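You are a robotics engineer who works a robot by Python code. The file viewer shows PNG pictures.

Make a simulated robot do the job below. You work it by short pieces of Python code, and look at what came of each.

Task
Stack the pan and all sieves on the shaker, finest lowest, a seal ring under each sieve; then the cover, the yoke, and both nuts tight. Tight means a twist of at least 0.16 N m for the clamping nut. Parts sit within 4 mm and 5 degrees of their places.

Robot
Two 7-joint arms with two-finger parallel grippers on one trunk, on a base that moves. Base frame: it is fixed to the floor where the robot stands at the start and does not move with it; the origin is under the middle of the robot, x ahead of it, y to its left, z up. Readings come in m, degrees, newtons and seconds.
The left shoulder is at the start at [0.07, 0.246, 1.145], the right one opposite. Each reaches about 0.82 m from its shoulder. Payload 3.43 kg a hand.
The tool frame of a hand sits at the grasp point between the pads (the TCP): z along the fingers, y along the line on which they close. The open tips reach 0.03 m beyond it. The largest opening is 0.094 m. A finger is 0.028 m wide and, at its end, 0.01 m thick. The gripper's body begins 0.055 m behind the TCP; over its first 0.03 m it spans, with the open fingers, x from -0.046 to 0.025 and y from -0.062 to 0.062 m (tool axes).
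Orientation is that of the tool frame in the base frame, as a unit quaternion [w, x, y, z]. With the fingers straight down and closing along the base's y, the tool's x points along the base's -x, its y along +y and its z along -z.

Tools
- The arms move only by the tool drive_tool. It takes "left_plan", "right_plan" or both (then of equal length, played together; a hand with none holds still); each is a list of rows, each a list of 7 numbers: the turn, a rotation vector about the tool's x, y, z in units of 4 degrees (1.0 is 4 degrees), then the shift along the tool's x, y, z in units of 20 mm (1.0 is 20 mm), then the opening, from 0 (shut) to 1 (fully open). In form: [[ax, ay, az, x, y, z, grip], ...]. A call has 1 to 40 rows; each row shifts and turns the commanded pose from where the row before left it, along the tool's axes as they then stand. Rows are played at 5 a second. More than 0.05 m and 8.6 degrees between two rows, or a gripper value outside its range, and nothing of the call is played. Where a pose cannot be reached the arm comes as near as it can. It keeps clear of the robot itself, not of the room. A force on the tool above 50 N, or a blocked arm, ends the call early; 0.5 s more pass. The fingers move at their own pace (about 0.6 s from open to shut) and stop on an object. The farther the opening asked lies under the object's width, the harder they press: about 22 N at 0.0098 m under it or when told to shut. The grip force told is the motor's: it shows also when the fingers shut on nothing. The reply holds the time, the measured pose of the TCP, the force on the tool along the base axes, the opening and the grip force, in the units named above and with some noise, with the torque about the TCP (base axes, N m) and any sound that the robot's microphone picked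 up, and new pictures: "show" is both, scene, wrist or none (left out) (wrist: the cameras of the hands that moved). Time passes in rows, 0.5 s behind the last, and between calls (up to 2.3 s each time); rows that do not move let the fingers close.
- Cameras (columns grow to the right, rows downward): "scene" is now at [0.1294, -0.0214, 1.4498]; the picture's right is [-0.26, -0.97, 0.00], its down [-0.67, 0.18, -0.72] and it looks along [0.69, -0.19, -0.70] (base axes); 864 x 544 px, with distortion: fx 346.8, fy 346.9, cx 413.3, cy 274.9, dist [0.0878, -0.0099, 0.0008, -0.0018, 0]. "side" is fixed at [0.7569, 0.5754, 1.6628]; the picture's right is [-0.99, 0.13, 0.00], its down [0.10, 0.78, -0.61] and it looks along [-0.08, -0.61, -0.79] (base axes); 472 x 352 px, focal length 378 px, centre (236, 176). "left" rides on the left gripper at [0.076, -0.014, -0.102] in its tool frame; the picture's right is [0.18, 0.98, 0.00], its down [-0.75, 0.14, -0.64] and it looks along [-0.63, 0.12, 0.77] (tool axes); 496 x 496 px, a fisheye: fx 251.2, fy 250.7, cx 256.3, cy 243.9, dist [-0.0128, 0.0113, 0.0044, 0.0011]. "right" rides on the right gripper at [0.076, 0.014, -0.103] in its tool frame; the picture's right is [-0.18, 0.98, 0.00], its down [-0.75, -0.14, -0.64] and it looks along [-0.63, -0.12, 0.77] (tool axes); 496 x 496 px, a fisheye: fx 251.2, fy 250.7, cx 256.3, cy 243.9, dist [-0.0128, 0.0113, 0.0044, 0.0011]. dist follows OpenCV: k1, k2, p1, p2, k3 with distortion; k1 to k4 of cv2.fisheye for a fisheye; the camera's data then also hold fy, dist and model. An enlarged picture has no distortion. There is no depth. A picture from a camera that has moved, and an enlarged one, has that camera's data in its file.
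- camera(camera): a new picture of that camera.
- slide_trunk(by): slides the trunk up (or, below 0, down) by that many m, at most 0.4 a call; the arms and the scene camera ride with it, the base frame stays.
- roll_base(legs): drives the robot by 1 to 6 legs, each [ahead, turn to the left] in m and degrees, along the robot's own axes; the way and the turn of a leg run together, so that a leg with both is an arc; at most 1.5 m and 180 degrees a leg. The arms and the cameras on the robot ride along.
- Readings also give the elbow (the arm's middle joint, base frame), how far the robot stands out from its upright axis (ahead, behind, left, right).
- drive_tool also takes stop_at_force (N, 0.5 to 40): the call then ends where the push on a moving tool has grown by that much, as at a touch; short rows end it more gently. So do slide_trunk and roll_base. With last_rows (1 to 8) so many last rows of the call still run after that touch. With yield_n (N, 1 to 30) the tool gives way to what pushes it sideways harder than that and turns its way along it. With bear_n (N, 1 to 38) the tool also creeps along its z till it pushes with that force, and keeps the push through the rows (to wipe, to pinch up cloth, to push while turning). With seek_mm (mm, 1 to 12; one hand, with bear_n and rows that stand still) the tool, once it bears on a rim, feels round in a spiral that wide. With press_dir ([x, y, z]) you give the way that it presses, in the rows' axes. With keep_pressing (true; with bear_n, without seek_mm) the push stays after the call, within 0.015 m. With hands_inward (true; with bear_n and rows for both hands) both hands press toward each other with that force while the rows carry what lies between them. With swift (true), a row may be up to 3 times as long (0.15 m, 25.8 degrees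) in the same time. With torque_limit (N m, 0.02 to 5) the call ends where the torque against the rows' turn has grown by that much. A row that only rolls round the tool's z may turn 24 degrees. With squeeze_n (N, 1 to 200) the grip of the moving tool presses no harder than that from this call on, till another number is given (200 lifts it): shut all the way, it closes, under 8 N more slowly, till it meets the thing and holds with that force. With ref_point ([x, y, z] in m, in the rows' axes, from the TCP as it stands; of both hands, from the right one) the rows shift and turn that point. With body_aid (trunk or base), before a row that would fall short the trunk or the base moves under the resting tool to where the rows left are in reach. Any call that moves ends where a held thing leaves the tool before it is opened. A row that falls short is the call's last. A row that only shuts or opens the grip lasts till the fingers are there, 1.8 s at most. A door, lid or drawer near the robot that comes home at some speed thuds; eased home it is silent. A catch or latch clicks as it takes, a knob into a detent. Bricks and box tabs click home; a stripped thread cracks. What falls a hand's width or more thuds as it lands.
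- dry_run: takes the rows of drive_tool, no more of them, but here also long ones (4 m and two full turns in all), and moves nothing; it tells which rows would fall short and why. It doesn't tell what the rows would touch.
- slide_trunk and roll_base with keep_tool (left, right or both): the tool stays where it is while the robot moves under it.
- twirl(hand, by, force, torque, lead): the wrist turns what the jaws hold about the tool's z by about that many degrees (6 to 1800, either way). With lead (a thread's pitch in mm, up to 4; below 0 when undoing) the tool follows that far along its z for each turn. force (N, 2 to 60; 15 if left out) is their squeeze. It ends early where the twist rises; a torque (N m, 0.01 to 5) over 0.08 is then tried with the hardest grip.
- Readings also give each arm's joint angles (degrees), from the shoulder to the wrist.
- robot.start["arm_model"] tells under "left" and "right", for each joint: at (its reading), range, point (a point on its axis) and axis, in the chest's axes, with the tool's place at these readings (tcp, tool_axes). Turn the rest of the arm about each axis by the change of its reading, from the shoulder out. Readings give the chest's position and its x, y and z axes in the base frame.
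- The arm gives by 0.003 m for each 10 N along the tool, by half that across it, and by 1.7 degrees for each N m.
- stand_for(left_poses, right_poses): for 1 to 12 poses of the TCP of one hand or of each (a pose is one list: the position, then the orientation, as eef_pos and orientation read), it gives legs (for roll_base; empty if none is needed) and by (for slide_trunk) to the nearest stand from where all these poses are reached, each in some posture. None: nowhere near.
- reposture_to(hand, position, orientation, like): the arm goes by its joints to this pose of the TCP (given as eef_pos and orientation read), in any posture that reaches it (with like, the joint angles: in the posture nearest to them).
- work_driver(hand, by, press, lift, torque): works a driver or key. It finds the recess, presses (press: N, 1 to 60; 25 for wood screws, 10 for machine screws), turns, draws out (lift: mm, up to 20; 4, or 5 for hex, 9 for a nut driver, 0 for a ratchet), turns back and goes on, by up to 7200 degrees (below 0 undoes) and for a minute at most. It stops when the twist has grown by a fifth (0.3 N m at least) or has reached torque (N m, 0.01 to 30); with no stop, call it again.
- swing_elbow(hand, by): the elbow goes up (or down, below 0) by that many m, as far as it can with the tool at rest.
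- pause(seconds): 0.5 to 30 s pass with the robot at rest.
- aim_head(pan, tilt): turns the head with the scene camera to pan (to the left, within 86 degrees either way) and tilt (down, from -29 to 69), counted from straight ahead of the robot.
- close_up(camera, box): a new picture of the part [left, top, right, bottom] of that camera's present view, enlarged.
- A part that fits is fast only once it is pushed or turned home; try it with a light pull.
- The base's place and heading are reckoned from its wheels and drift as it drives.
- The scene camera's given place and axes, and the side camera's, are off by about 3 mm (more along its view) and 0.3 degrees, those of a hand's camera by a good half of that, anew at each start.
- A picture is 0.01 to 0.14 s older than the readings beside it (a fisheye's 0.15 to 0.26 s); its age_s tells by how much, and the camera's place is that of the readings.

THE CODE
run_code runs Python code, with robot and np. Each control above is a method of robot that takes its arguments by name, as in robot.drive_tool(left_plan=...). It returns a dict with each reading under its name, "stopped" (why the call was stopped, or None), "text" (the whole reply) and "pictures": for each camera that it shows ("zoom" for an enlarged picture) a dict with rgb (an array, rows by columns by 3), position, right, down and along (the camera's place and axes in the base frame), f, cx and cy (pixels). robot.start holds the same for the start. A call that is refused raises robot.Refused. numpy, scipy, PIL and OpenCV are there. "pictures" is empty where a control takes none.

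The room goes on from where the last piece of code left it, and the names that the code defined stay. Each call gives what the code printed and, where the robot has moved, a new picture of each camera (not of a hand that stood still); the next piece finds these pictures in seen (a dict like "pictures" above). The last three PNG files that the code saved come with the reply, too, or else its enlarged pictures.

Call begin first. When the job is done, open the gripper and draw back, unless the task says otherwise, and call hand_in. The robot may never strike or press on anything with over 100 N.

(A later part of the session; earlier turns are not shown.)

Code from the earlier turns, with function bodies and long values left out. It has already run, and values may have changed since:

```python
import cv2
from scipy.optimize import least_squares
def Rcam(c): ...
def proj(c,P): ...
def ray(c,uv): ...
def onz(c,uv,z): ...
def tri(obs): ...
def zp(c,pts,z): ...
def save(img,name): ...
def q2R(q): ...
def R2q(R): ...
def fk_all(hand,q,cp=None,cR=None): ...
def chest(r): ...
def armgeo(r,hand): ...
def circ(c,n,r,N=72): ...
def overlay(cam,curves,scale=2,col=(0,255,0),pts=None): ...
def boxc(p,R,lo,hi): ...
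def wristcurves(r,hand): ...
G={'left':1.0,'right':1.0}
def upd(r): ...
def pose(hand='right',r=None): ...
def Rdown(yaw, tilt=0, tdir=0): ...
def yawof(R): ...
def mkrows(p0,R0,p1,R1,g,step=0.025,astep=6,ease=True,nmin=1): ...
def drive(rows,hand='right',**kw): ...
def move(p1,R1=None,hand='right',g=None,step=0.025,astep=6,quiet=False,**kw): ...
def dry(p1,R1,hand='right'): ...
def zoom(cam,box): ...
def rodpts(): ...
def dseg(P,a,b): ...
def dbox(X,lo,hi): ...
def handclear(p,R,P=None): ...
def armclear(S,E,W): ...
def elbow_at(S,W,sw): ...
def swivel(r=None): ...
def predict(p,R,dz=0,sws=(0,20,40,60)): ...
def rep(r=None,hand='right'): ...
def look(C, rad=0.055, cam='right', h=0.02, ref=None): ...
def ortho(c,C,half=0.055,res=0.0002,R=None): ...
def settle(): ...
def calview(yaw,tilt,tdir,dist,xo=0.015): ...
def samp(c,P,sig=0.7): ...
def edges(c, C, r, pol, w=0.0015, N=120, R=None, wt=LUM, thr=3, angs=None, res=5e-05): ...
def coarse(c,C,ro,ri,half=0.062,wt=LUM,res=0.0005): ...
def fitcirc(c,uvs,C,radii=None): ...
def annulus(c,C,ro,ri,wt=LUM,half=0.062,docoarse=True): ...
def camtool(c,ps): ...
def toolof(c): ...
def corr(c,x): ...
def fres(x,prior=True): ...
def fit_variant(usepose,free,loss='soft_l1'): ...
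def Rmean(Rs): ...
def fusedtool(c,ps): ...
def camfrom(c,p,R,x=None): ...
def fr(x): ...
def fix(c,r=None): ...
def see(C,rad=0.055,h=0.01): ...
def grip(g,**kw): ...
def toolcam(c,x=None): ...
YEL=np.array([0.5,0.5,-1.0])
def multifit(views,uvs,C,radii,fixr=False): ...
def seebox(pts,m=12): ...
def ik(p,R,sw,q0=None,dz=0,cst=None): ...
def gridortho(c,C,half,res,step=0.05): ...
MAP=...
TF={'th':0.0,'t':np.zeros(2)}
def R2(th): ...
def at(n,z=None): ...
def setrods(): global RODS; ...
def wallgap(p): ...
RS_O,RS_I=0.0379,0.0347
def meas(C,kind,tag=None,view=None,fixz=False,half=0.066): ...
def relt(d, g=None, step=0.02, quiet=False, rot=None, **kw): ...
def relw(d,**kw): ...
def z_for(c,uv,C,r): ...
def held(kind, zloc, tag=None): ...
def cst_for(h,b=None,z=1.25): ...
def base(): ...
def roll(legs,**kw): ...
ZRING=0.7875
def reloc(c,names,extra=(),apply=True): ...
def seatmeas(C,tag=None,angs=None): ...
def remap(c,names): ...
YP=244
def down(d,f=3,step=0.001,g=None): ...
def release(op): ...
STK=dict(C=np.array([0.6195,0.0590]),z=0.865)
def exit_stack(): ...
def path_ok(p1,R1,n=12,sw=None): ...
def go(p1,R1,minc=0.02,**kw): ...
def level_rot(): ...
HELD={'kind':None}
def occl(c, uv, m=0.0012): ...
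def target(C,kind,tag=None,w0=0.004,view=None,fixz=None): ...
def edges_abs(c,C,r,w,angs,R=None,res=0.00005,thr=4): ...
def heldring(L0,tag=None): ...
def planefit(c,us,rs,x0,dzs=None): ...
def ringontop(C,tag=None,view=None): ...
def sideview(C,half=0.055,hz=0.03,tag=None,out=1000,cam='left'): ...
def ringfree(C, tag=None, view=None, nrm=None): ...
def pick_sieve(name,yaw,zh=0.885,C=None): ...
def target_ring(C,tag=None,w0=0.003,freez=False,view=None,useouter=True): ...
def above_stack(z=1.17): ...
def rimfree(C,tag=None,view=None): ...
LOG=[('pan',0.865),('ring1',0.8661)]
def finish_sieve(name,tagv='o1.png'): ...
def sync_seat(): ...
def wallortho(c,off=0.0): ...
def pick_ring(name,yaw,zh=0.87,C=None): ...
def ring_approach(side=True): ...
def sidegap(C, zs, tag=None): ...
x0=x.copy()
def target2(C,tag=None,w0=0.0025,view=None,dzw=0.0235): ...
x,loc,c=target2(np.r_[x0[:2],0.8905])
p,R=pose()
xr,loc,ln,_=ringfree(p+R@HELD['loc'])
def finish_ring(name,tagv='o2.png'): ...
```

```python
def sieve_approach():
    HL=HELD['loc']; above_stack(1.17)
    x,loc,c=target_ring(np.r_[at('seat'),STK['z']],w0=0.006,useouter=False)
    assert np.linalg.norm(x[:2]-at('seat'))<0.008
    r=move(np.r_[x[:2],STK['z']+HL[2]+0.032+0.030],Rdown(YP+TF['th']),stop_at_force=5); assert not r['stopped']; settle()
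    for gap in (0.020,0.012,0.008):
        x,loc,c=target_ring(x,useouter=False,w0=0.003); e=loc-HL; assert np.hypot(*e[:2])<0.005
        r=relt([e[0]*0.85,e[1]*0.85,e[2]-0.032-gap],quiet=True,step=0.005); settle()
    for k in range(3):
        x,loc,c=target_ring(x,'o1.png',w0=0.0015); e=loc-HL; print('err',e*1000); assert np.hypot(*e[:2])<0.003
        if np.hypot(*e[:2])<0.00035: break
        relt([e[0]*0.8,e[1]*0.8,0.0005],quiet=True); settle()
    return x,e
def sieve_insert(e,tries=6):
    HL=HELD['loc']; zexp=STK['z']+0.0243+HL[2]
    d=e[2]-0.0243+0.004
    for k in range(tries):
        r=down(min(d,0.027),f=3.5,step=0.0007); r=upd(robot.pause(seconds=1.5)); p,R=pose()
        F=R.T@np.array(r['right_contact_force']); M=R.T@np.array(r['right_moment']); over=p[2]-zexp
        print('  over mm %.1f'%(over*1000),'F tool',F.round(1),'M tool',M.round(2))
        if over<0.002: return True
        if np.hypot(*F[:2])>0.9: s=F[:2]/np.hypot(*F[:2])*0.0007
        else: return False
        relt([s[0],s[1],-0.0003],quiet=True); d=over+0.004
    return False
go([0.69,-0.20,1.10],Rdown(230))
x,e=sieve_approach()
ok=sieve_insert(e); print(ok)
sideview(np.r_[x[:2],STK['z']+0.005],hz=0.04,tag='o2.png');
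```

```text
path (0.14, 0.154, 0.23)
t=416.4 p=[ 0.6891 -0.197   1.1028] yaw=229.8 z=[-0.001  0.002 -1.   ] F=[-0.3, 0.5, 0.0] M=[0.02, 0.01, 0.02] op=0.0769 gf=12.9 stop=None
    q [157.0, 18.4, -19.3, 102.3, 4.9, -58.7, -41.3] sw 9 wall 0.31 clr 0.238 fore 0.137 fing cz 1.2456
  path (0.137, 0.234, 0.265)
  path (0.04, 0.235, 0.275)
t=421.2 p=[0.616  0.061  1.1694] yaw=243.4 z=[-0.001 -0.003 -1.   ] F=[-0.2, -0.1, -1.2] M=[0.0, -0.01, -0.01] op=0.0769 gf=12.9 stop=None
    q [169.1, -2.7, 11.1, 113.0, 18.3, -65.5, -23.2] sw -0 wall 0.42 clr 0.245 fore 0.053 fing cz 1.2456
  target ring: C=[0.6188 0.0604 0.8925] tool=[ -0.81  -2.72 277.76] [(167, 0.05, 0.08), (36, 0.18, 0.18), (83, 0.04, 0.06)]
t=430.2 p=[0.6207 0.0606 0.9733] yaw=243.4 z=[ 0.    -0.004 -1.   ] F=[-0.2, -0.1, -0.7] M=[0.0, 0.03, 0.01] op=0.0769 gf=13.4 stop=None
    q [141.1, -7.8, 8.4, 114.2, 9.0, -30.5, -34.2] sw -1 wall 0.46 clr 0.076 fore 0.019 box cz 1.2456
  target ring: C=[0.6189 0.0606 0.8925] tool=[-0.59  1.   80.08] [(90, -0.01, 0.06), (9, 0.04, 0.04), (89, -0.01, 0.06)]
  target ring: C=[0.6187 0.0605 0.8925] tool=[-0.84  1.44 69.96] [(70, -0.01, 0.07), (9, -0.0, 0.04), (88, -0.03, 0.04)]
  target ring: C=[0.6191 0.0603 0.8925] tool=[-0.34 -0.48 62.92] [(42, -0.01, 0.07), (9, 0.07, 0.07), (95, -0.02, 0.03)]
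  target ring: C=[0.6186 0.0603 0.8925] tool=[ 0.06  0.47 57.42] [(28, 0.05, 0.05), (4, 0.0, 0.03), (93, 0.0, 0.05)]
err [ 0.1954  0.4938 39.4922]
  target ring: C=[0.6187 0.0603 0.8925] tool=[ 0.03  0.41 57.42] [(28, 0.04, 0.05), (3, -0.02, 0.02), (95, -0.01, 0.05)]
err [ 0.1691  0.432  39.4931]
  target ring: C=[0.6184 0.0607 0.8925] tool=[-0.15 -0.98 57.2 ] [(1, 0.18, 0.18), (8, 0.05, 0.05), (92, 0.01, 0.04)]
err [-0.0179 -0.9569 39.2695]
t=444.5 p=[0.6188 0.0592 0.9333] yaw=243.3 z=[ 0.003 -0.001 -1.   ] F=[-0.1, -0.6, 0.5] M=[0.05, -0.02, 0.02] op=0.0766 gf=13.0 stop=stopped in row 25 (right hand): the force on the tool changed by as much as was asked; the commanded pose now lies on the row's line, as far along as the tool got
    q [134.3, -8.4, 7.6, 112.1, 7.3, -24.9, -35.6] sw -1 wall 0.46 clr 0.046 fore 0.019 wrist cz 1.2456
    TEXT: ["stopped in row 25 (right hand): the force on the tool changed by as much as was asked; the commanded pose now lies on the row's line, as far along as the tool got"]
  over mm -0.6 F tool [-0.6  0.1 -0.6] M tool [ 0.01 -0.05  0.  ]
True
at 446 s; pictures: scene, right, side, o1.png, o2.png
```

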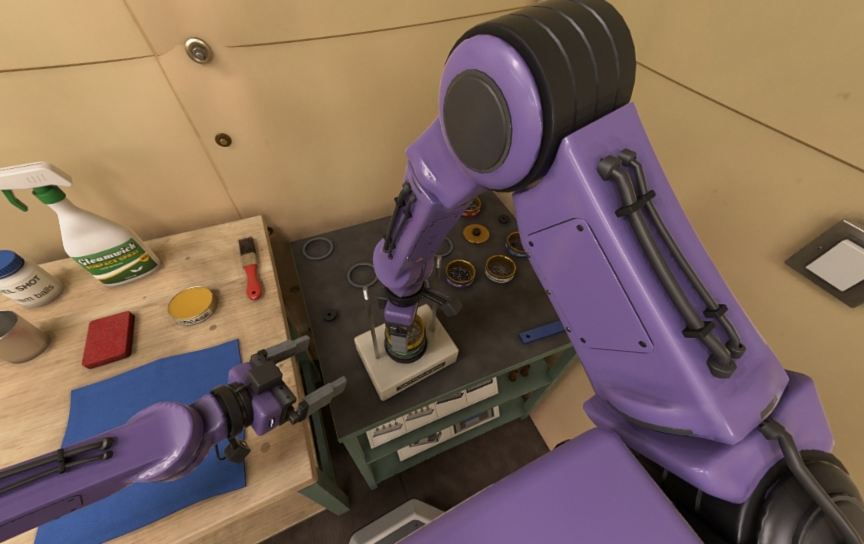

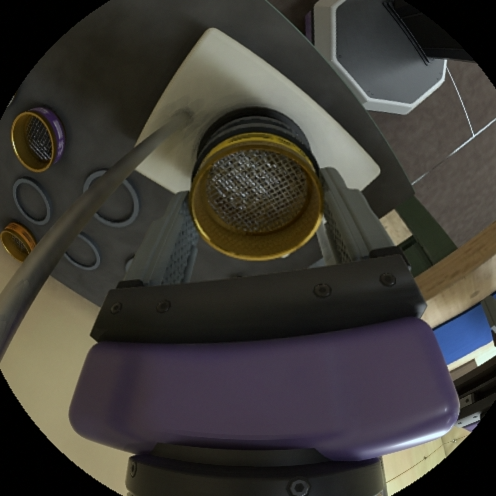

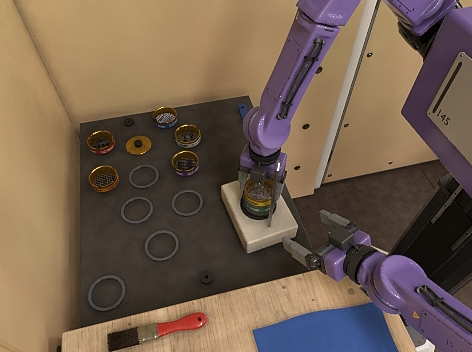

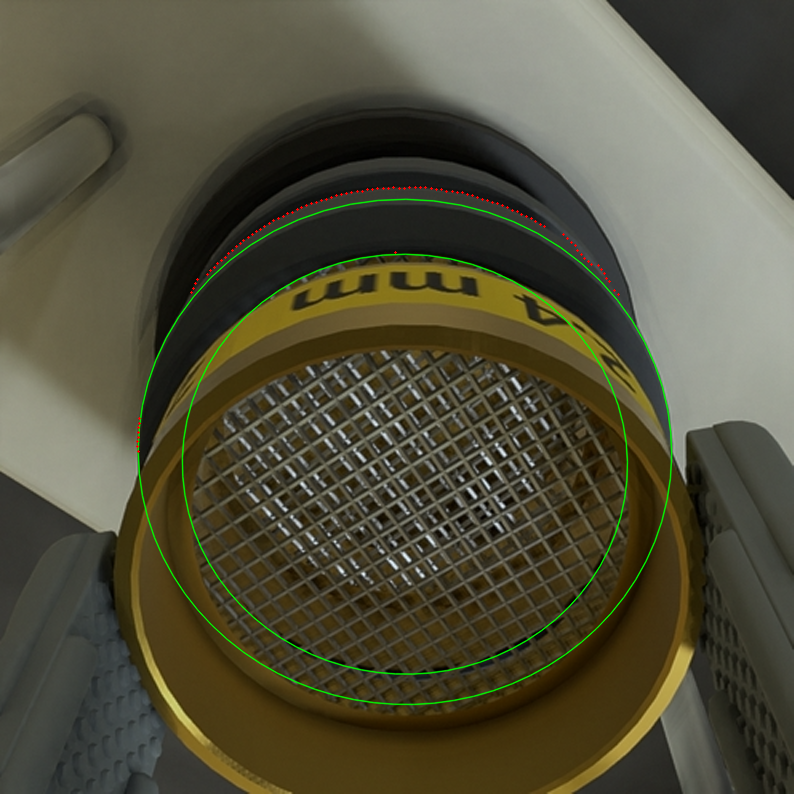

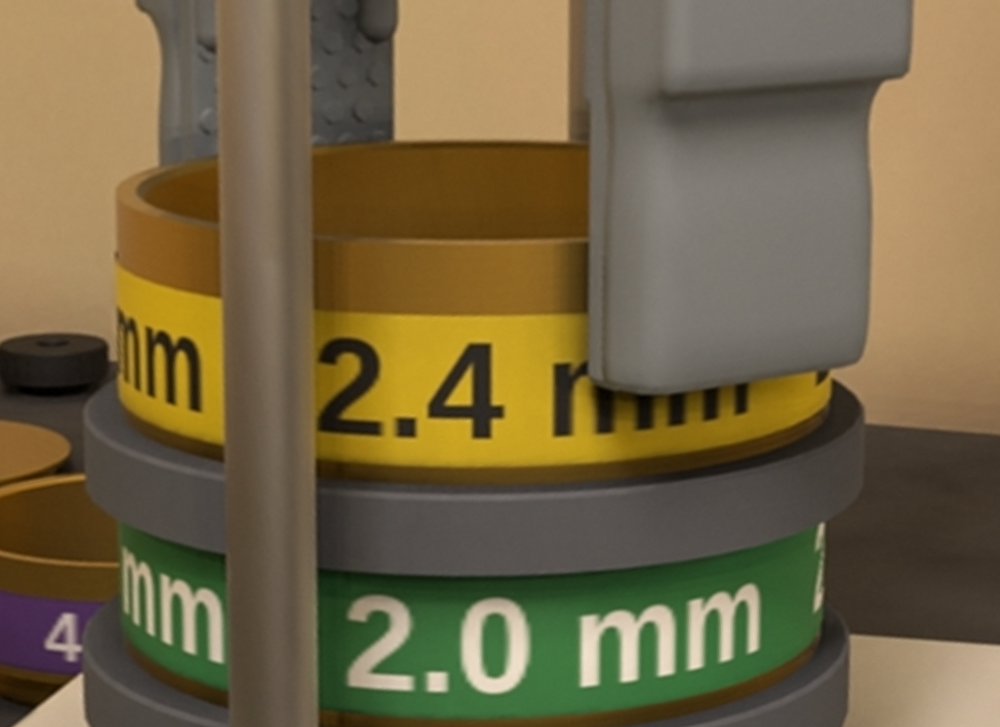

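```python
finish_sieve('yellow','o2.png'); sync_seat(); exit_stack()
go([0.80,0.12,1.157],Rdown(225),g=1.0)
go([0.83,0.14,1.08],Rdown(215))
roll([[0,52]],keep_tool='right'); settle()
fl=fix(robot.camera(camera='right')['pictures']['right'])
reloc(fl,['B','C','D','E'])
RA=Rdown(193,24,13)
def tilt_pose(C,R,zc):
    # TCP so that the fingers' low corner is at height zc, 4 mm short of the part's centre
    h=R[:,0].copy(); h[2]=0; h/=np.linalg.norm(h)
    return np.r_[C[:2],zc]+h*0.004-R@np.array([0.014,0,0.03])
print(predict(tilt_pose(at('A'),RA,0.781),RA,sws=(-20,-10,0,10,20,40)))
```

```text
t=447.1 p=[0.6188 0.0587 0.934 ] yaw=243.3 z=[ 0.003 -0.001 -1.   ] F=[0.2, 0.2, -0.9] M=[-0.02, -0.03, 0.04] op=0.0898 gf=0.1 stop=None
    q [134.3, -8.5, 7.6, 112.2, 7.3, -24.8, -35.5] sw -0 wall 0.46 clr 0.046 fore 0.018 wrist cz 1.2456
  rim: [0.6192 0.059  0.9172] lean [-0.01  0.06] e=0.043 n=210 tool=[ 0.13 -0.01 17.26]
  rim: [0.6184 0.0598 0.9177] lean [0.04 0.2 ] e=0.049 n=240 tool=[ 0.73  0.19 51.56]
  rise over ring mm 25.236140979063904
t=457.4 p=[0.6156 0.058  1.1548] yaw=242.9 z=[ 0.002  0.001 -1.   ] F=[0.1, 0.9, -0.2] M=[-0.01, -0.01, -0.03] op=0.0898 gf=0.1 stop=None
    q [167.6, -2.6, 10.8, 114.2, 16.9, -62.0, -24.0] sw 0 wall 0.42 clr 0.231 fore 0.041 fing cz 1.2456
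  path (0.028, 0.224, 0.373)
t=460.0 p=[0.8037 0.1203 1.1597] yaw=224.9 z=[-0.006 -0.002 -1.   ] F=[0.4, -0.4, -0.7] M=[0.0, 0.02, -0.01] op=0.0939 gf=0.2 stop=None
    q [129.3, -8.1, 5.6, 53.4, 27.4, -90.4, 2.4] sw -2 wall 0.46 clr 0.235 fore 0.15 fing cz 1.2456
  path (0.136, 0.166, 0.436)
t=461.8 p=[0.8297 0.1402 1.0788] yaw=214.9 z=[ 0.005 -0.003 -1.   ] F=[-0.3, 1.2, -0.3] M=[-0.01, -0.02, -0.01] op=0.0939 gf=0.2 stop=None
    q [114.4, -10.6, 2.6, 40.9, 27.0, -86.7, 11.6] sw -1 wall 0.47 clr 0.168 fore 0.135 cam cz 1.2456
t=470.0 p=[0.8289 0.167  1.0783] yaw=217.2 z=[ 0.003  0.003 -1.   ] F=[-0.2, 0.5, 0.8] M=[0.03, 0.01, 0.02] op=0.0939 gf=0.1 stop=None
    q [162.5, 24.6, -53.2, 104.8, 14.2, -52.6, -15.2] sw -0 wall 0.57 clr 0.185 upper 0.134 cam cz 1.2456
    base [0.15, 0.1416, 65.2] [0.466, 0.272, 0.535, 0.668]
  reloc [ 1.6588  0.0015 -0.0039] {'B': [0.3, -0.8], 'C': [1.1, 1.1], 'D': [-0.4, -0.7], 'E': [-1.0, 0.5]}
['reach 0.590', (np.float64(0.246), 'cam'), (-20, (np.float64(0.07), 'elbow')), (-10, (np.float64(0.07), 'elbow')), (0, (np.float64(0.069), 'elbow')), (10, (np.float64(0.066), 'elbow')), (20, (np.float64(0.063), 'elbow')), (40, (np.float64(0.054), 'elbow'))]
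at 471 s; pictures: scene, right, left, side, o2.png
```

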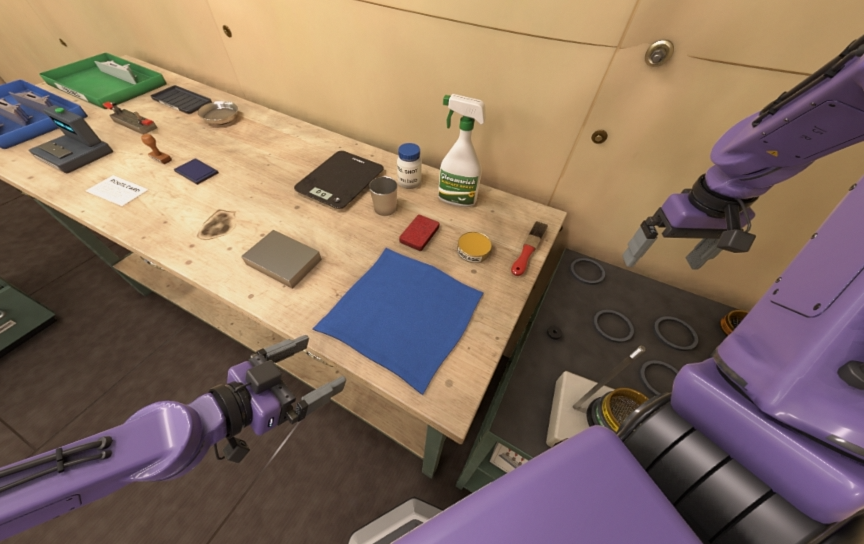

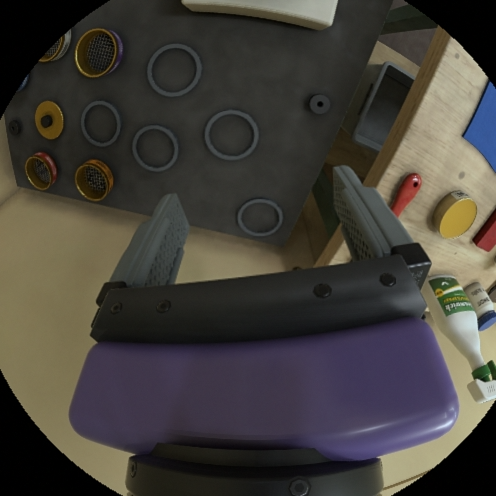

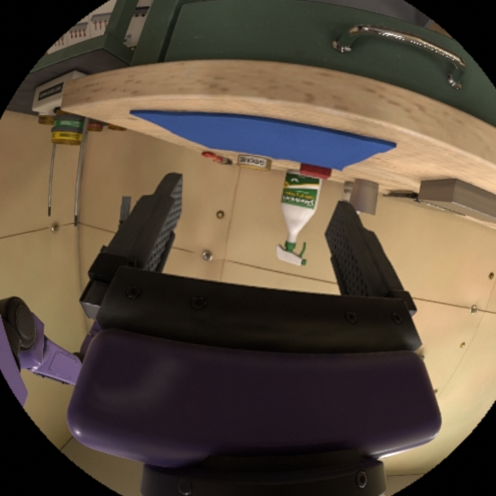

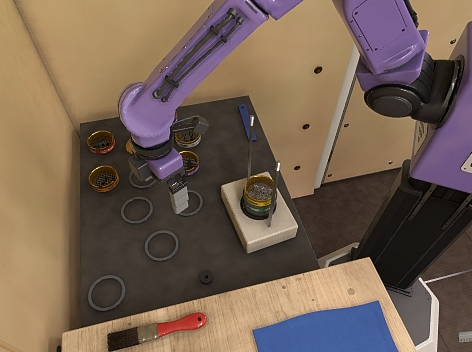

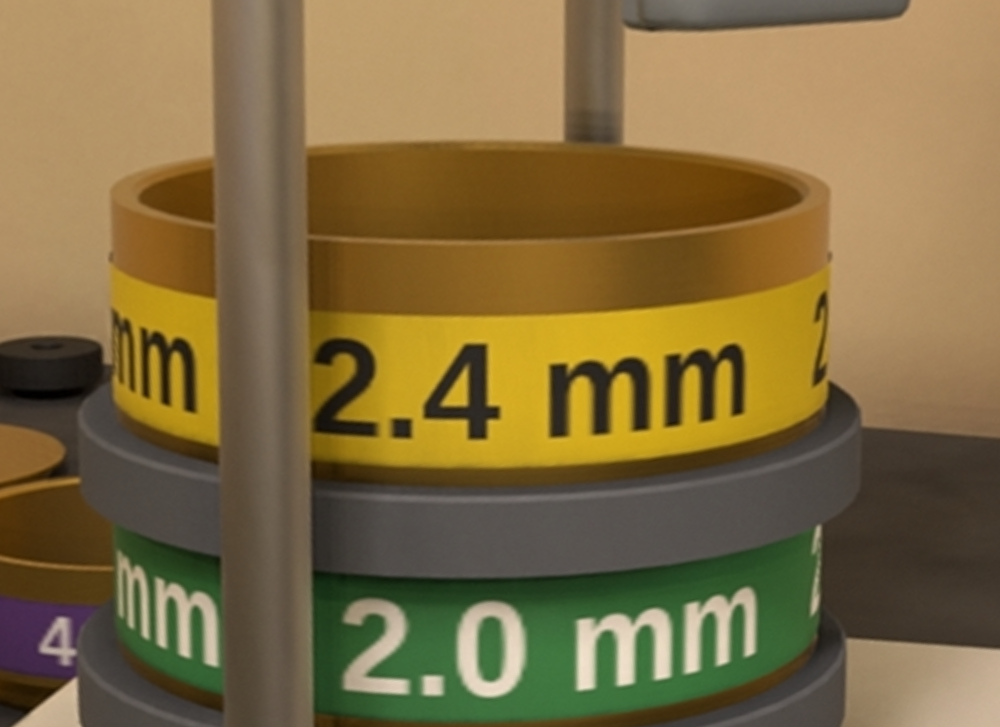

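```python
STK['z']=0.9168
print('bench edge',onz(fl,[(449,33),(405,120),(378,170)],0.895),'A',at('A'))
pg=tilt_pose(at('A'),RA,0.781)
ph=pg-RA[:,2]*0.07
go(ph+[-0.05,-0.02,0.05],RA); go(ph,RA); settle()
x,loc,c=meas(at('A',ZRING),'ring','o1.png')
```

```text
bench edge [[0.5861 0.2948 0.895 ]
 [0.7177 0.3118 0.895 ]
 [0.7927 0.3233 0.895 ]] A [0.9964 0.256 ]
  path (0.124, 0.149, 0.508)
t=473.0 p=[0.9152 0.2282 0.9256] yaw=192.9 z=[ 0.392  0.088 -0.916] F=[-0.5, -0.1, -1.0] M=[0.02, -0.01, 0.02] op=0.0939 gf=0.0 stop=None
    q [134.5, 39.0, -35.3, 93.6, 20.5, -6.9, -14.1] sw -3 wall 0.59 clr 0.151 fore 0.164 cam cz 1.2455
  path (0.164, 0.125, 0.545)
t=474.6 p=[0.9671 0.2472 0.8811] yaw=192.9 z=[ 0.399  0.094 -0.912] F=[0.5, 0.2, -0.8] M=[-0.01, -0.03, -0.01] op=0.0939 gf=0.1 stop=None
    q [115.8, 43.5, -24.6, 73.1, 22.9, -13.8, -9.7] sw -6 wall 0.60 clr 0.129 upper 0.219 cam cz 1.2455
  meas ring: C=[1.0009 0.2596 0.7873] (at given z [1.0007 0.2595], r 41.95 35.02) e=0.105/0.125 n=240 tool=[  5.65   3.33 100.02]
at 475 s; pictures: scene, right, side, o1.png
```

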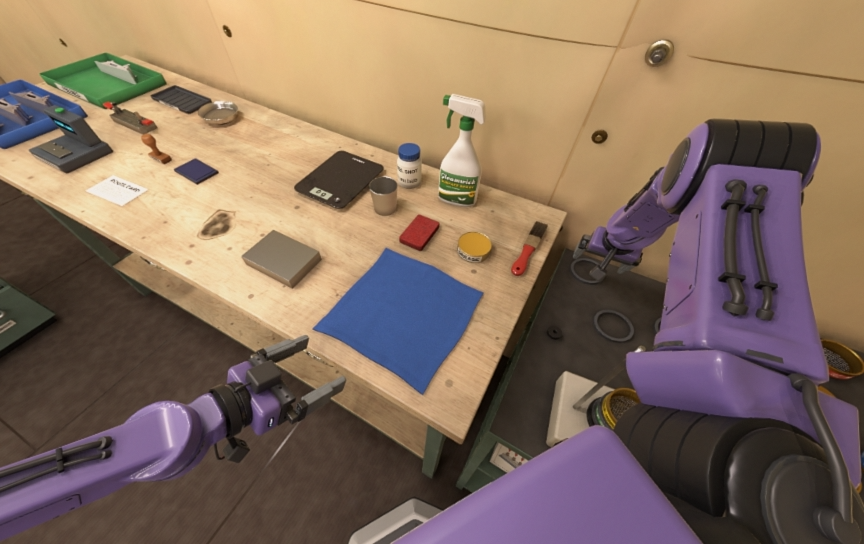

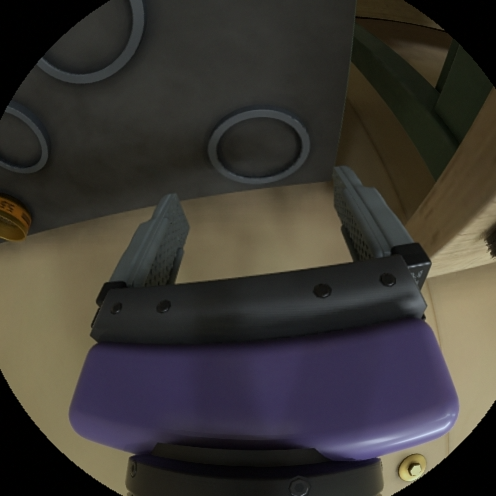

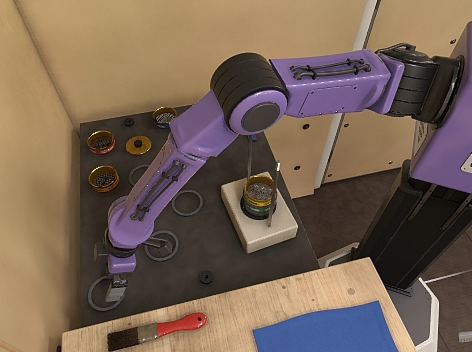

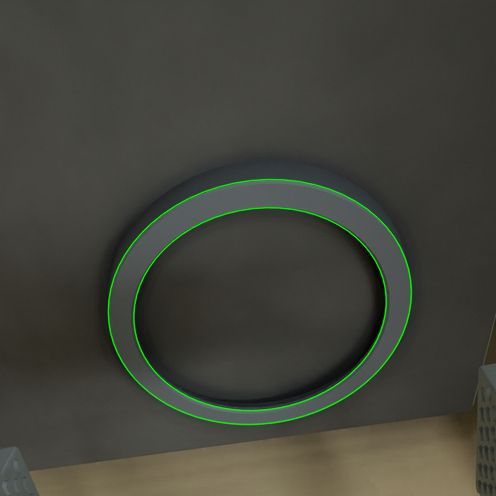

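```python
def downw(d,f=2.5,step=0.001):
    R=pose()[1]; v=R.T@np.array([0,0,-1.]); n=int(round(d/step))
    r=drive([[0,0,0]+[float(a) for a in v*step/0.02]+[G['right']]]*n,stop_at_force=f); rep(r); return r
def tilt_align(x,kind,R,zc,n=2):
    for k in range(n):
        x,loc,c=meas(x,kind); p,Rc=c['tool']; d=tilt_pose(x,Rc,zc)-p; print('   d',d*1000)
        if np.linalg.norm(d)<0.0012: break
        relw(d,quiet=True,stop_at_force=4); settle()
    return x
x=tilt_align(x,'ring',RA,0.793,3)
downw(0.018); settle()
x,loc,c=meas(x,'ring'); print((tilt_pose(x,c['tool'][1],0.7803)-c['tool'][0])*1000)
relw([0,0,0.0006],quiet=True)
grip(0.0,squeeze_n=12); settle(); rep()
relw([0,0,0.004],step=0.002); settle()
c=see(x,0.06,0.01); save(c,'o1.png')
```

```text
meas ring: C=[1.0009 0.2596 0.7873] (at given z [1.0009 0.2596], r 42.03 35.11) e=0.098/0.114 n=240 tool=[ 5.66  3.35 99.91]
   d [ 30.6601  10.7069 -54.6741]
  meas ring: C=[1.0017 0.2601 0.7855] (at given z [0.9995 0.2599], r 41.19 34.38) e=0.147/0.162 n=229 tool=[12.41 -1.85 35.87]
   d [ 0.2683 -1.8188  2.8401]
  meas ring: C=[1.0012 0.2601 0.7866] (at given z [1.0023 0.2602], r 42.48 35.41) e=0.153/0.151 n=236 tool=[13.25 -0.08 39.34]
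   d [ 0.5128  0.0653 -1.7726]
t=485.1 p=[0.9969 0.2592 0.813 ] yaw=193.0 z=[ 0.398  0.095 -0.912] F=[-0.4, -0.5, 0.0] M=[0.02, -0.04, 0.04] op=0.0936 gf=0.1 stop=stopped in row 16 (right hand): the force on the tool changed by as much as was asked; the commanded pose now lies on the row's line, as far along as the tool got
    q [89.6, 45.6, -10.0, 48.4, 26.8, -21.2, -4.7] sw -12 wall 0.61 clr 0.068 elbow 0.251 cam cz 1.2455
    TEXT: ["stopped in row 16 (right hand): the force on the tool changed by as much as was asked; the commanded pose now lies on the row's line, as far along as the tool got"]
  meas ring: C=[1.001  0.2607 0.7859] (at given z [1.0001 0.2606], r 41.74 34.78) e=0.154/0.174 n=232 tool=[ 6.8   0.58 27.09]
[1.2109 0.8656 0.015 ]
t=487.3 p=[0.9959 0.2593 0.8129] yaw=193.0 z=[ 0.399  0.091 -0.912] F=[-0.1, -0.1, 0.2] M=[0.03, -0.02, -0.01] op=0.0856 gf=11.6 stop=None
    q [89.5, 45.4, -10.1, 48.2, 26.9, -21.4, -4.4] sw -12 wall 0.60 clr 0.065 elbow 0.25 cam cz 1.2455
t=488.3 p=[0.9978 0.2589 0.8179] yaw=193.1 z=[ 0.401  0.091 -0.912] F=[-0.1, -0.5, 1.0] M=[0.03, 0.02, 0.05] op=0.0856 gf=11.6 stop=None
    q [90.6, 45.4, -10.8, 49.0, 26.6, -21.4, -4.4] sw -11 wall 0.60 clr 0.07 upper 0.252 cam cz 1.2455
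at 489 s; pictures: scene, right, side, o1.png
```

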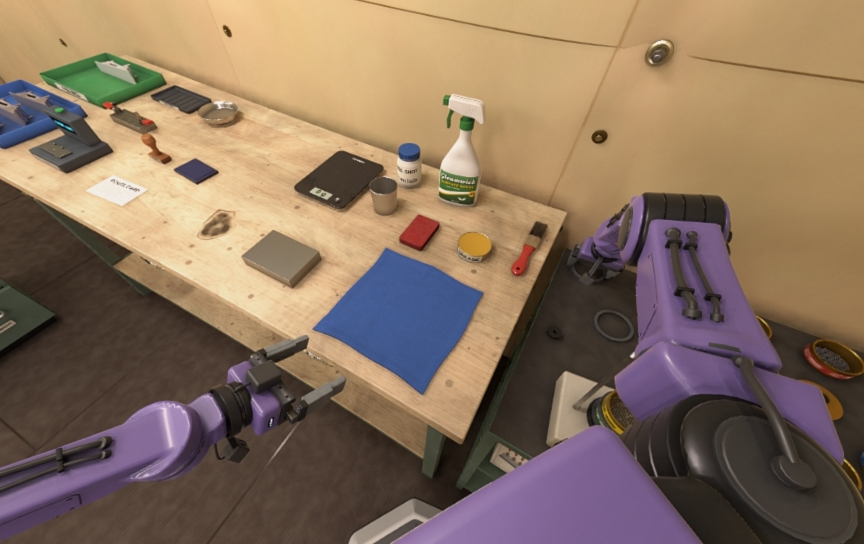

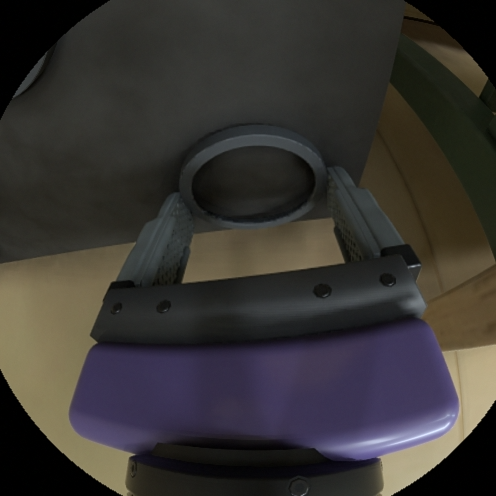

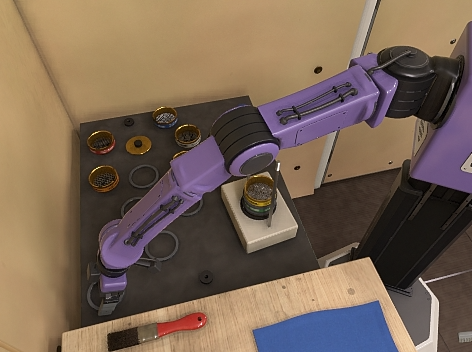

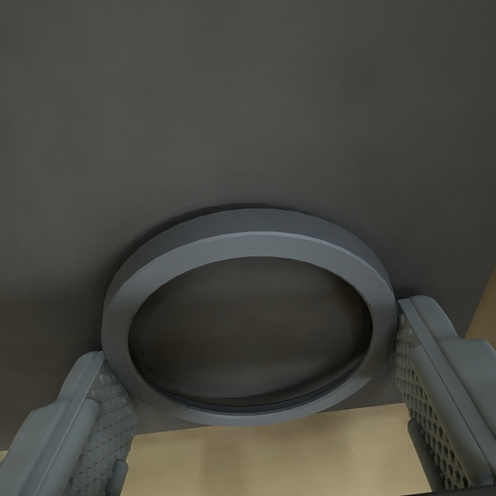

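```python
relw([0,0,0.008],step=0.004,quiet=True)
relw([-0.097,-0.009,0],step=0.012,stop_at_force=3); settle()
downw(0.018); relw([0,0,0.0005],quiet=True)
release(0.094); relw([0,0,0.05],step=0.01); settle()
xa,loc,c=meas(np.array([0.904,0.251,ZRING]),'ring')
MAP['A']=tuple(R2(-TF['th'])@(xa[:2]-TF['t']))
go(xa+[0,0,0.09],Rdown(205))
HL=pick_ring('A',225)
```

```text
t=494.2 p=[0.8996 0.2483 0.8274] yaw=193.0 z=[ 0.401  0.089 -0.912] F=[0.0, 0.0, -0.3] M=[-0.01, 0.02, 0.0] op=0.0856 gf=11.4 stop=None
    q [113.6, 44.9, -18.5, 84.6, 18.2, 2.7, -14.8] sw -1 wall 0.60 clr 0.112 fore 0.156 cam cz 1.2455
t=498.4 p=[0.8989 0.2488 0.8135] yaw=193.1 z=[ 0.401  0.091 -0.912] F=[-0.1, 0.5, 0.1] M=[-0.01, -0.01, -0.02] op=0.0856 gf=11.1 stop=stopped in row 16 (right hand): the force on the tool changed by as much as was asked; the commanded pose now lies on the row's line, as far along as the tool got
    q [110.3, 45.5, -16.0, 82.4, 18.0, 3.0, -14.7] sw -1 wall 0.60 clr 0.108 fore 0.156 cam cz 1.2454
    TEXT: ["stopped in row 16 (right hand): the force on the tool changed by as much as was asked; the commanded pose now lies on the row's line, as far along as the tool got"]
t=500.4 p=[0.8986 0.2497 0.8129] yaw=193.0 z=[ 0.399  0.091 -0.912] F=[-0.6, 0.0, -0.4] M=[-0.02, -0.03, -0.02] op=0.094 gf=0.1 stop=None
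    q [110.4, 45.4, -16.1, 82.7, 18.0, 3.1, -14.7] sw -1 wall 0.60 clr 0.107 fore 0.156 cam cz 1.2455
t=502.2 p=[0.9013 0.2473 0.8633] yaw=193.0 z=[ 0.399  0.088 -0.913] F=[0.7, 0.1, 0.5] M=[-0.02, 0.01, -0.01] op=0.094 gf=0.1 stop=None
    q [121.8, 42.1, -24.8, 89.3, 18.7, 0.4, -13.8] sw -3 wall 0.60 clr 0.126 fore 0.158 cam cz 1.2455
  meas ring: C=[0.9039 0.2495 0.7866] (at given z [0.9032 0.2494], r 41.73 34.85) e=0.106/0.124 n=235 tool=[28.65  1.52 70.92]
  path (0.158, 0.123, 0.56)
t=504.7 p=[0.9007 0.2512 0.8764] yaw=205.4 z=[ 0.005  0.005 -1.   ] F=[-0.1, 0.1, 0.1] M=[0.01, -0.03, -0.01] op=0.094 gf=0.1 stop=None
    q [114.5, 41.7, -23.9, 69.3, 22.7, -45.4, -3.3] sw -7 wall 0.61 clr 0.129 upper 0.201 cam cz 1.2455
  path (0.199, 0.122, 0.577)
t=506.4 p=[0.9057 0.2487 0.8703] yaw=224.8 z=[-0.006 -0.    -1.   ] F=[-0.8, -0.1, -0.5] M=[0.01, -0.04, -0.03] op=0.094 gf=0.1 stop=None
    q [113.7, 44.9, -20.1, 67.0, 16.4, -46.4, -19.1] sw -3 wall 0.60 clr 0.122 upper 0.204 cam cz 1.2455
  meas ring: C=[0.9037 0.2498 0.7868] (at given z [0.9034 0.2497], r 41.86 34.93) e=0.051/0.085 n=240 tool=[-0.08  1.73 83.56]
  meas ring: C=[0.9043 0.25   0.7858] (at given z [0.9039 0.2497], r 41.74 34.83) e=0.058/0.094 n=238 tool=[ 0.15  2.16 40.68]
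  meas ring: C=[0.9035 0.2506 0.7855] (at given z [0.9033 0.2505], r 41.93 35.00) e=0.054/0.081 n=239 tool=[ 0.46 -0.31 33.63]
t=514.5 p=[0.9022 0.2523 0.8104] yaw=224.8 z=[-0.004 -0.002 -1.   ] F=[0.5, 0.7, 0.6] M=[0.0, -0.02, -0.01] op=0.094 gf=0.1 stop=stopped in row 13 (right hand): the force on the tool changed by as much as was asked; the commanded pose now lies on the row's line, as far along as the tool got
    q [98.5, 46.1, -10.3, 58.0, 18.3, -44.5, -20.1] sw -5 wall 0.60 clr 0.091 upper 0.201 cam cz 1.2455
    TEXT: ["stopped in row 13 (right hand): the force on the tool changed by as much as was asked; the commanded pose now lies on the row's line, as far along as the tool got"]
  meas ring: C=[0.9039 0.2505 0.7854] (at given z [0.9038 0.2504], r 42.00 35.03) e=0.093/0.109 n=240 tool=[ 0.54 -2.26 24.63]
t=517.4 p=[0.9019 0.2525 0.8096] yaw=224.8 z=[-0.006 -0.    -1.   ] F=[-0.3, 0.8, 0.2] M=[-0.03, -0.02, 0.02] op=0.0851 gf=9.0 stop=None
    q [98.6, 46.3, -10.3, 58.1, 18.2, -44.5, -20.4] sw -4 wall 0.60 clr 0.09 upper 0.201 cam cz 1.2455
  held ring: level fit [-0.    0.02 24.41] e=0.101 n=232; free fit [-0.1  -0.01 24.62] lean x,y [0.32 0.09] e=0.111
at 520 s; pictures: scene, right, side, o1.png
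```

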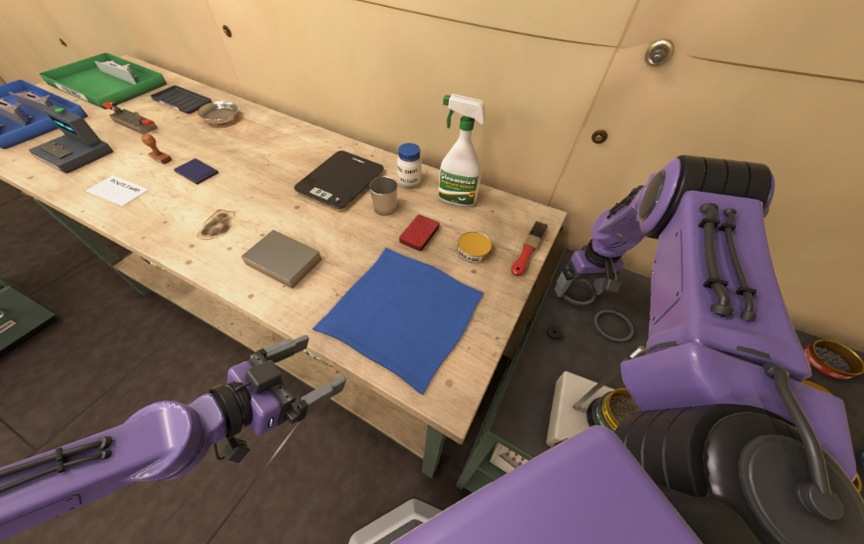

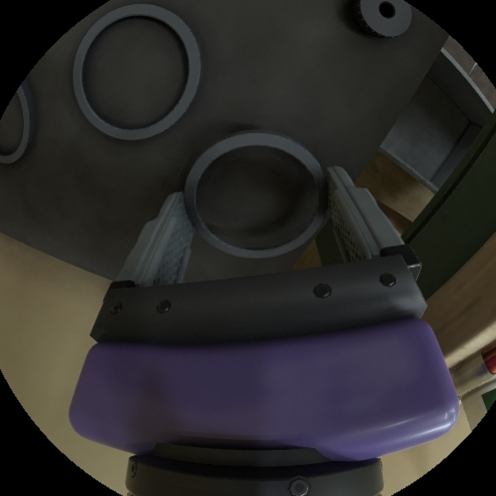

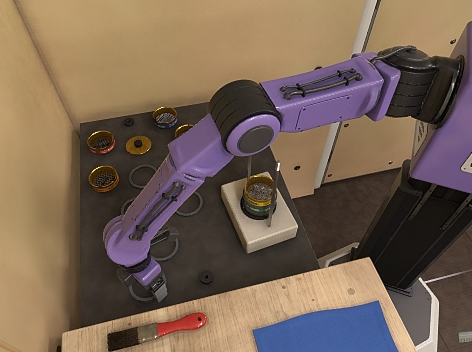

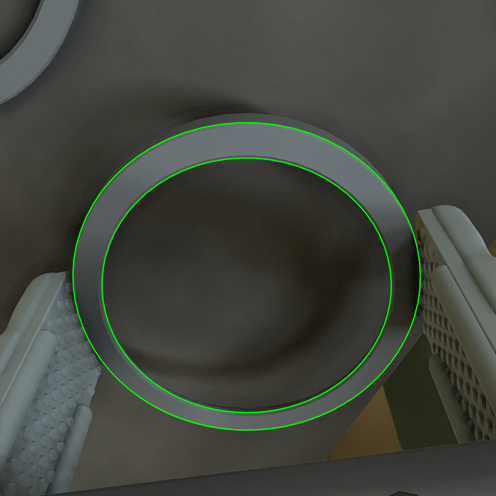

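```python
go([0.88,0.23,0.93],Rdown(225),quiet=True); go([0.80,0.15,1.09],Rdown(235))
roll([[0,-51]],keep_tool='right'); settle()
fl=fix(robot.camera(camera='right')['pictures']['right'])
xs,_,_=target(np.r_[at('seat')+(R2(-2.3)-np.eye(2))@(at('seat')-np.array(base()[:2])),STK['z']],'sieve',w0=0.012,fixz=True)
xs=onz(_,proj(_,xs),STK['z'])[0]
reloc(fl,['D','E','purple'],extra=[('seat',xs)])
```

```text
path (0.174, 0.098, 0.552)
  path (0.121, 0.157, 0.507)
t=524.4 p=[0.8025 0.1499 1.0886] yaw=235.2 z=[ 0.002  0.001 -1.   ] F=[0.2, -1.2, 0.4] M=[-0.01, -0.01, -0.02] op=0.0851 gf=9.4 stop=None
    q [162.7, 18.0, -57.7, 111.6, 21.6, -51.7, -41.2] sw -5 wall 0.57 clr 0.191 upper 0.121 cam cz 1.2457
t=532.3 p=[0.8024 0.1391 1.0882] yaw=234.1 z=[-0.002  0.004 -1.   ] F=[0.2, 0.5, 0.0] M=[-0.02, 0.01, 0.0] op=0.0851 gf=9.3 stop=None
    q [126.0, -11.8, -1.5, 59.9, 31.0, -77.8, -13.8] sw -9 wall 0.48 clr 0.187 fore 0.115 cam cz 1.2454
    base [0.1514, 0.1411, 13.0] [0.689, 0.272, 0.535, 0.31]
  target sieve: C=[0.6288 0.065  0.9168] e=0.203 n=81 in=48 tool=[162.65  96.66 170.32]
  reloc [-0.3288 -0.0022  0.0062] {'D': [0.1, 0.5], 'E': [-0.4, -0.3], 'purple': [2.2, -0.7], 'seat': [-4.6, 0.5]}
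at 533 s; pictures: scene, right, left, side, 611_zoom.png
```

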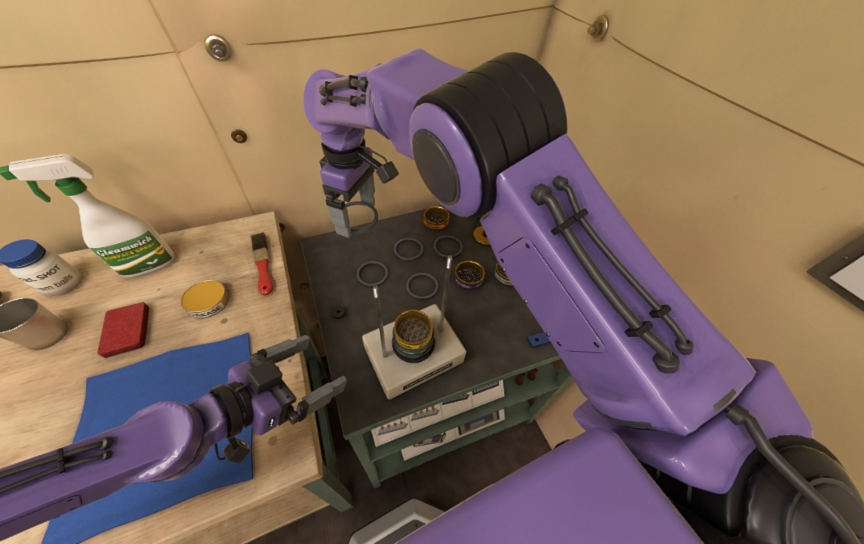

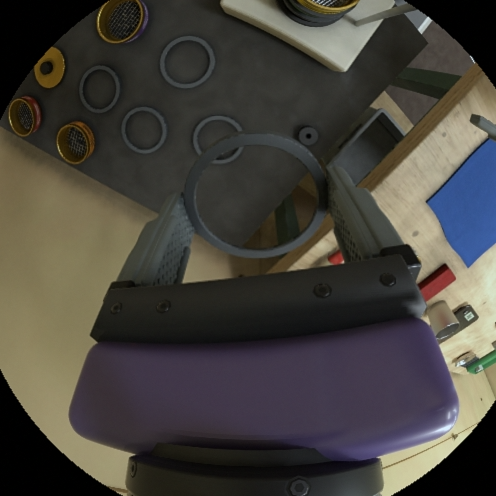

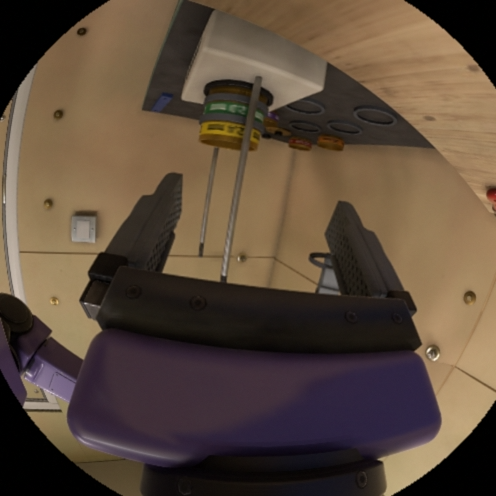

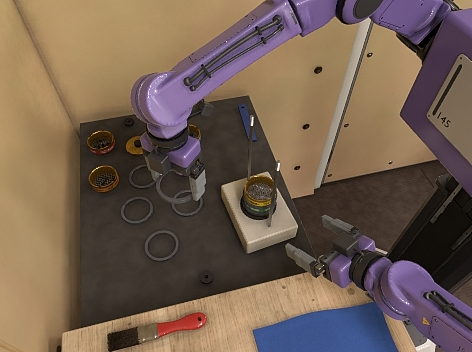

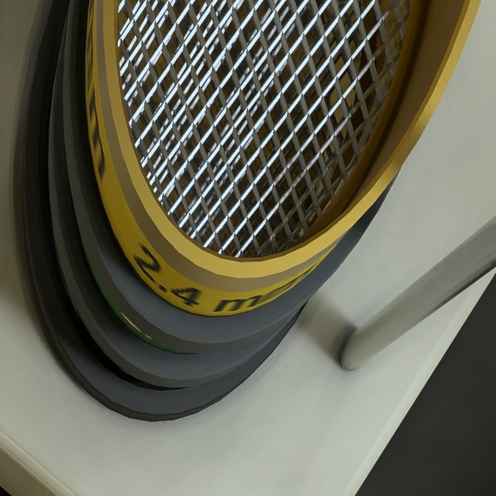

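```python
def edges_first(c,C,r,w,angs,res=0.00005):
    t=np.radians(angs); s=np.arange(w+0.0005,-w,-res); D=np.c_[np.cos(t),np.sin(t),0*t]
    P=np.array(C)+D[:,None,:]*(r+s)[None,:,None]; v,ok,uv=samp(c,P.reshape(-1,3)); v=v.reshape(len(t),-1,3)
    dv=np.linalg.norm(v-v[:,:8].mean(1,keepdims=True),axis=2); th=np.clip(0.4*dv.max(1),9,22)
    hit=dv>th[:,None]; j=hit.argmax(1); good=hit.any(1)&(j>9)
    return proj(c,(np.array(C)+D*(r+s[j])[:,None])[good]) if good.any() else np.zeros((0,2))
def target2(C,tag=None,w0=0.0025,view=None,dzw=0.0235):
    c=view or see(C,0.056,0.025); x=np.array(C,float); p,R=c['tool']; a0=np.degrees(np.arctan2(*(c['position']-x)[[1,0]]))
    for it,w in enumerate((w0,0.0015,0.0008)):
        uo,_=edges(c,x,RS_O,-1,w,angs=np.linspace(a0+80,a0+280,200),wt=YEL); uo=uo[~occl(c,uo)]
        uw=edges_first(c,x-[0,0,dzw],0.0381,0.0018 if it<2 else 0.0012,np.linspace(a0-35,a0+35,70)); uw=uw[~occl(c,uw,m=0.0006)]
        def parts(y):
            out=[]
            for uv,r,dz in ((uo,RS_O,0),(uw,0.0381,-dzw)):
                if len(uv): P=onz(c,uv,y[2]+dz); out.append((np.hypot(P[:,0]-y[0],P[:,1]-y[1])-r)*1000)
                else: out.append(np.zeros(0))
            return out
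        pw=1000 if it==0 else 250
        s=least_squares(lambda y:np.r_[np.concatenate(parts(y)[:1 if it==0 else 2]),(y[2]-C[2])*pw*np.ones(1 if it else 20)*0.5],x,loss='soft_l1',f_scale=0.15,x_scale=0.001); x=s.x
    loc=R.T@(x-p)
    print(f'  target2: C={x} tool={(loc*1000).round(2)}',[(len(a),round(float(np.median(a)),2),round(float(np.median(np.abs(a))),2)) if len(a) else None for a in parts(x)])
    if tag:
        im=overlay(c,[circ(x,[0,0,1],RS_O)],scale=1.6)
        for uv in (uo,uw):
            for q in uv: cv2.circle(im,(int((q[0]+.5)*1.6),int((q[1]+.5)*1.6)),1,(255,0,0),-1)
        save(im,tag)
    return x,loc,c
def ring_approach(side=True):
    above_stack(1.16); Z=STK['z']
    x,loc,c=target(np.r_[at('seat'),Z],'sieve',w0=0.007,fixz=True)
    x=onz(c,proj(c,x),Z)[0]; assert np.linalg.norm(x[:2]-at('seat'))<0.009
    r=move(np.r_[x[:2],Z+0.032+0.028],Rdown(YP+TF['th']),stop_at_force=5); assert not r['stopped']; settle()
    p,R=pose(); xr,HL,ln,_=ringfree(p+R@HELD['loc']); HELD['loc']=HL
    for gap in (0.018,0.011,0.0065):
        x,loc,c=target2(np.r_[x[:2],Z],w0=0.003); e=loc-HL; assert np.hypot(*e[:2])<0.005
        relt([e[0]*0.8,e[1]*0.8,e[2]-0.0075-gap],quiet=True,step=0.004); settle()
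    for k in range(4):
        x,loc,c=target2(np.r_[x[:2],Z],'o1.png'); e=loc-HL; print('err',e*1000); assert np.hypot(*e[:2])<0.003
        if np.hypot(*e[:2])<0.00055 or k==3: break
        relt([e[0]*0.8,e[1]*0.8,0.0003],quiet=True); settle()
    if side: sideview(np.r_[x[:2],Z],hz=0.03,tag='o2.png')
    return x,e
def ring_insert(e,tag='o3.png'):
    r=down(min(e[2]+0.002,0.027),f=2.5,step=0.0007); r=upd(robot.pause(seconds=1.5)); p,R=pose()
    xr,loc,ln,_=ringfree(p+R@HELD['loc']); over=xr[2]-STK['z']-0.0018
    print('  over mm %.1f'%(over*1000),'F tool',(R.T@np.array(r['right_contact_force'])).round(1),'M tool',(R.T@np.array(r['right_moment'])).round(2),'lean tool',(R.T@np.r_[ln,0])[:2].round(1))
    if tag: sideview(np.r_[xr[:2],STK['z']],hz=0.03,tag=tag)
    return over<0.0018 and np.hypot(*ln)<1.3
x,e=ring_approach()
ok=ring_insert(e); print(ok)
```

```text
path (0.123, 0.181, 0.454)
  path (0.032, 0.227, 0.404)
t=536.9 p=[0.6229 0.0658 1.1611] yaw=243.9 z=[ 0.004 -0.002 -1.   ] F=[-0.6, -0.1, -0.3] M=[0.01, 0.02, 0.03] op=0.0851 gf=9.5 stop=None
    q [169.4, -8.7, 5.9, 114.2, 26.1, -63.7, -30.9] sw -7 wall 0.45 clr 0.238 fore 0.047 fing cz 1.2457
  target sieve: C=[0.6189 0.0624 0.9235] e=0.033 n=152 in=152 tool=[  5.43   2.56 237.96]
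t=545.5 p=[0.6196 0.0625 0.9769] yaw=243.9 z=[ 0.001 -0.002 -1.   ] F=[-0.5, -0.5, -0.6] M=[0.01, 0.01, 0.01] op=0.0851 gf=9.7 stop=None
    q [143.2, -11.0, 4.9, 116.8, 20.6, -30.0, -43.9] sw -6 wall 0.48 clr 0.082 fore 0.017 box cz 1.2453
  ring: [0.6194 0.0625 0.9526] lean [-0.35  0.06] e=0.054 n=108,82 tool=[ 0.15  0.01 24.22]
  target2: C=[0.6188 0.0619 0.9182] tool=[ 0.99  0.36 58.64] [(176, 0.0, 0.05), (70, -0.04, 0.09)]
  target2: C=[0.6191 0.0625 0.917 ] tool=[ 0.79  1.31 49.86] [(169, 0.0, 0.05), (70, -0.03, 0.06)]
  target2: C=[0.6201 0.0616 0.9181] tool=[ 0.56 -0.46 42.28] [(152, 0.0, 0.05), (70, -0.0, 0.04)]
  target2: C=[0.6189 0.062  0.9174] tool=[-0.29 -0.24 38.36] [(118, -0.0, 0.05), (70, -0.0, 0.05)]
err [-0.4381 -0.2457 14.1416]
t=555.7 p=[0.6181 0.0634 0.9428] yaw=243.9 z=[ 0.    -0.004 -1.   ] F=[0.3, -0.5, 0.1] M=[-0.01, 0.04, 0.0] op=0.0851 gf=9.7 stop=stopped in row 22 (right hand): the force on the tool changed by as much as was asked; the commanded pose now lies on the row's line, as far along as the tool got
    q [137.0, -10.9, 4.5, 114.9, 19.2, -25.1, -45.3] sw -5 wall 0.48 clr 0.055 fore 0.015 box cz 1.2453
    TEXT: ["stopped in row 22 (right hand): the force on the tool changed by as much as was asked; the commanded pose now lies on the row's line, as far along as the tool got"]
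  ring: [0.6177 0.0626 0.918 ] lean [-0.43  0.06] e=0.059 n=106,81 tool=[ 0.1   0.04 24.34]
  over mm -0.6 F tool [ 0.5 -0.5 -1.3] M tool [-0.05 -0.02 -0.  ] lean tool [0.1 0.4]
True
at 557 s; pictures: scene, right, side, o1.png, o2.png, o3.png
```

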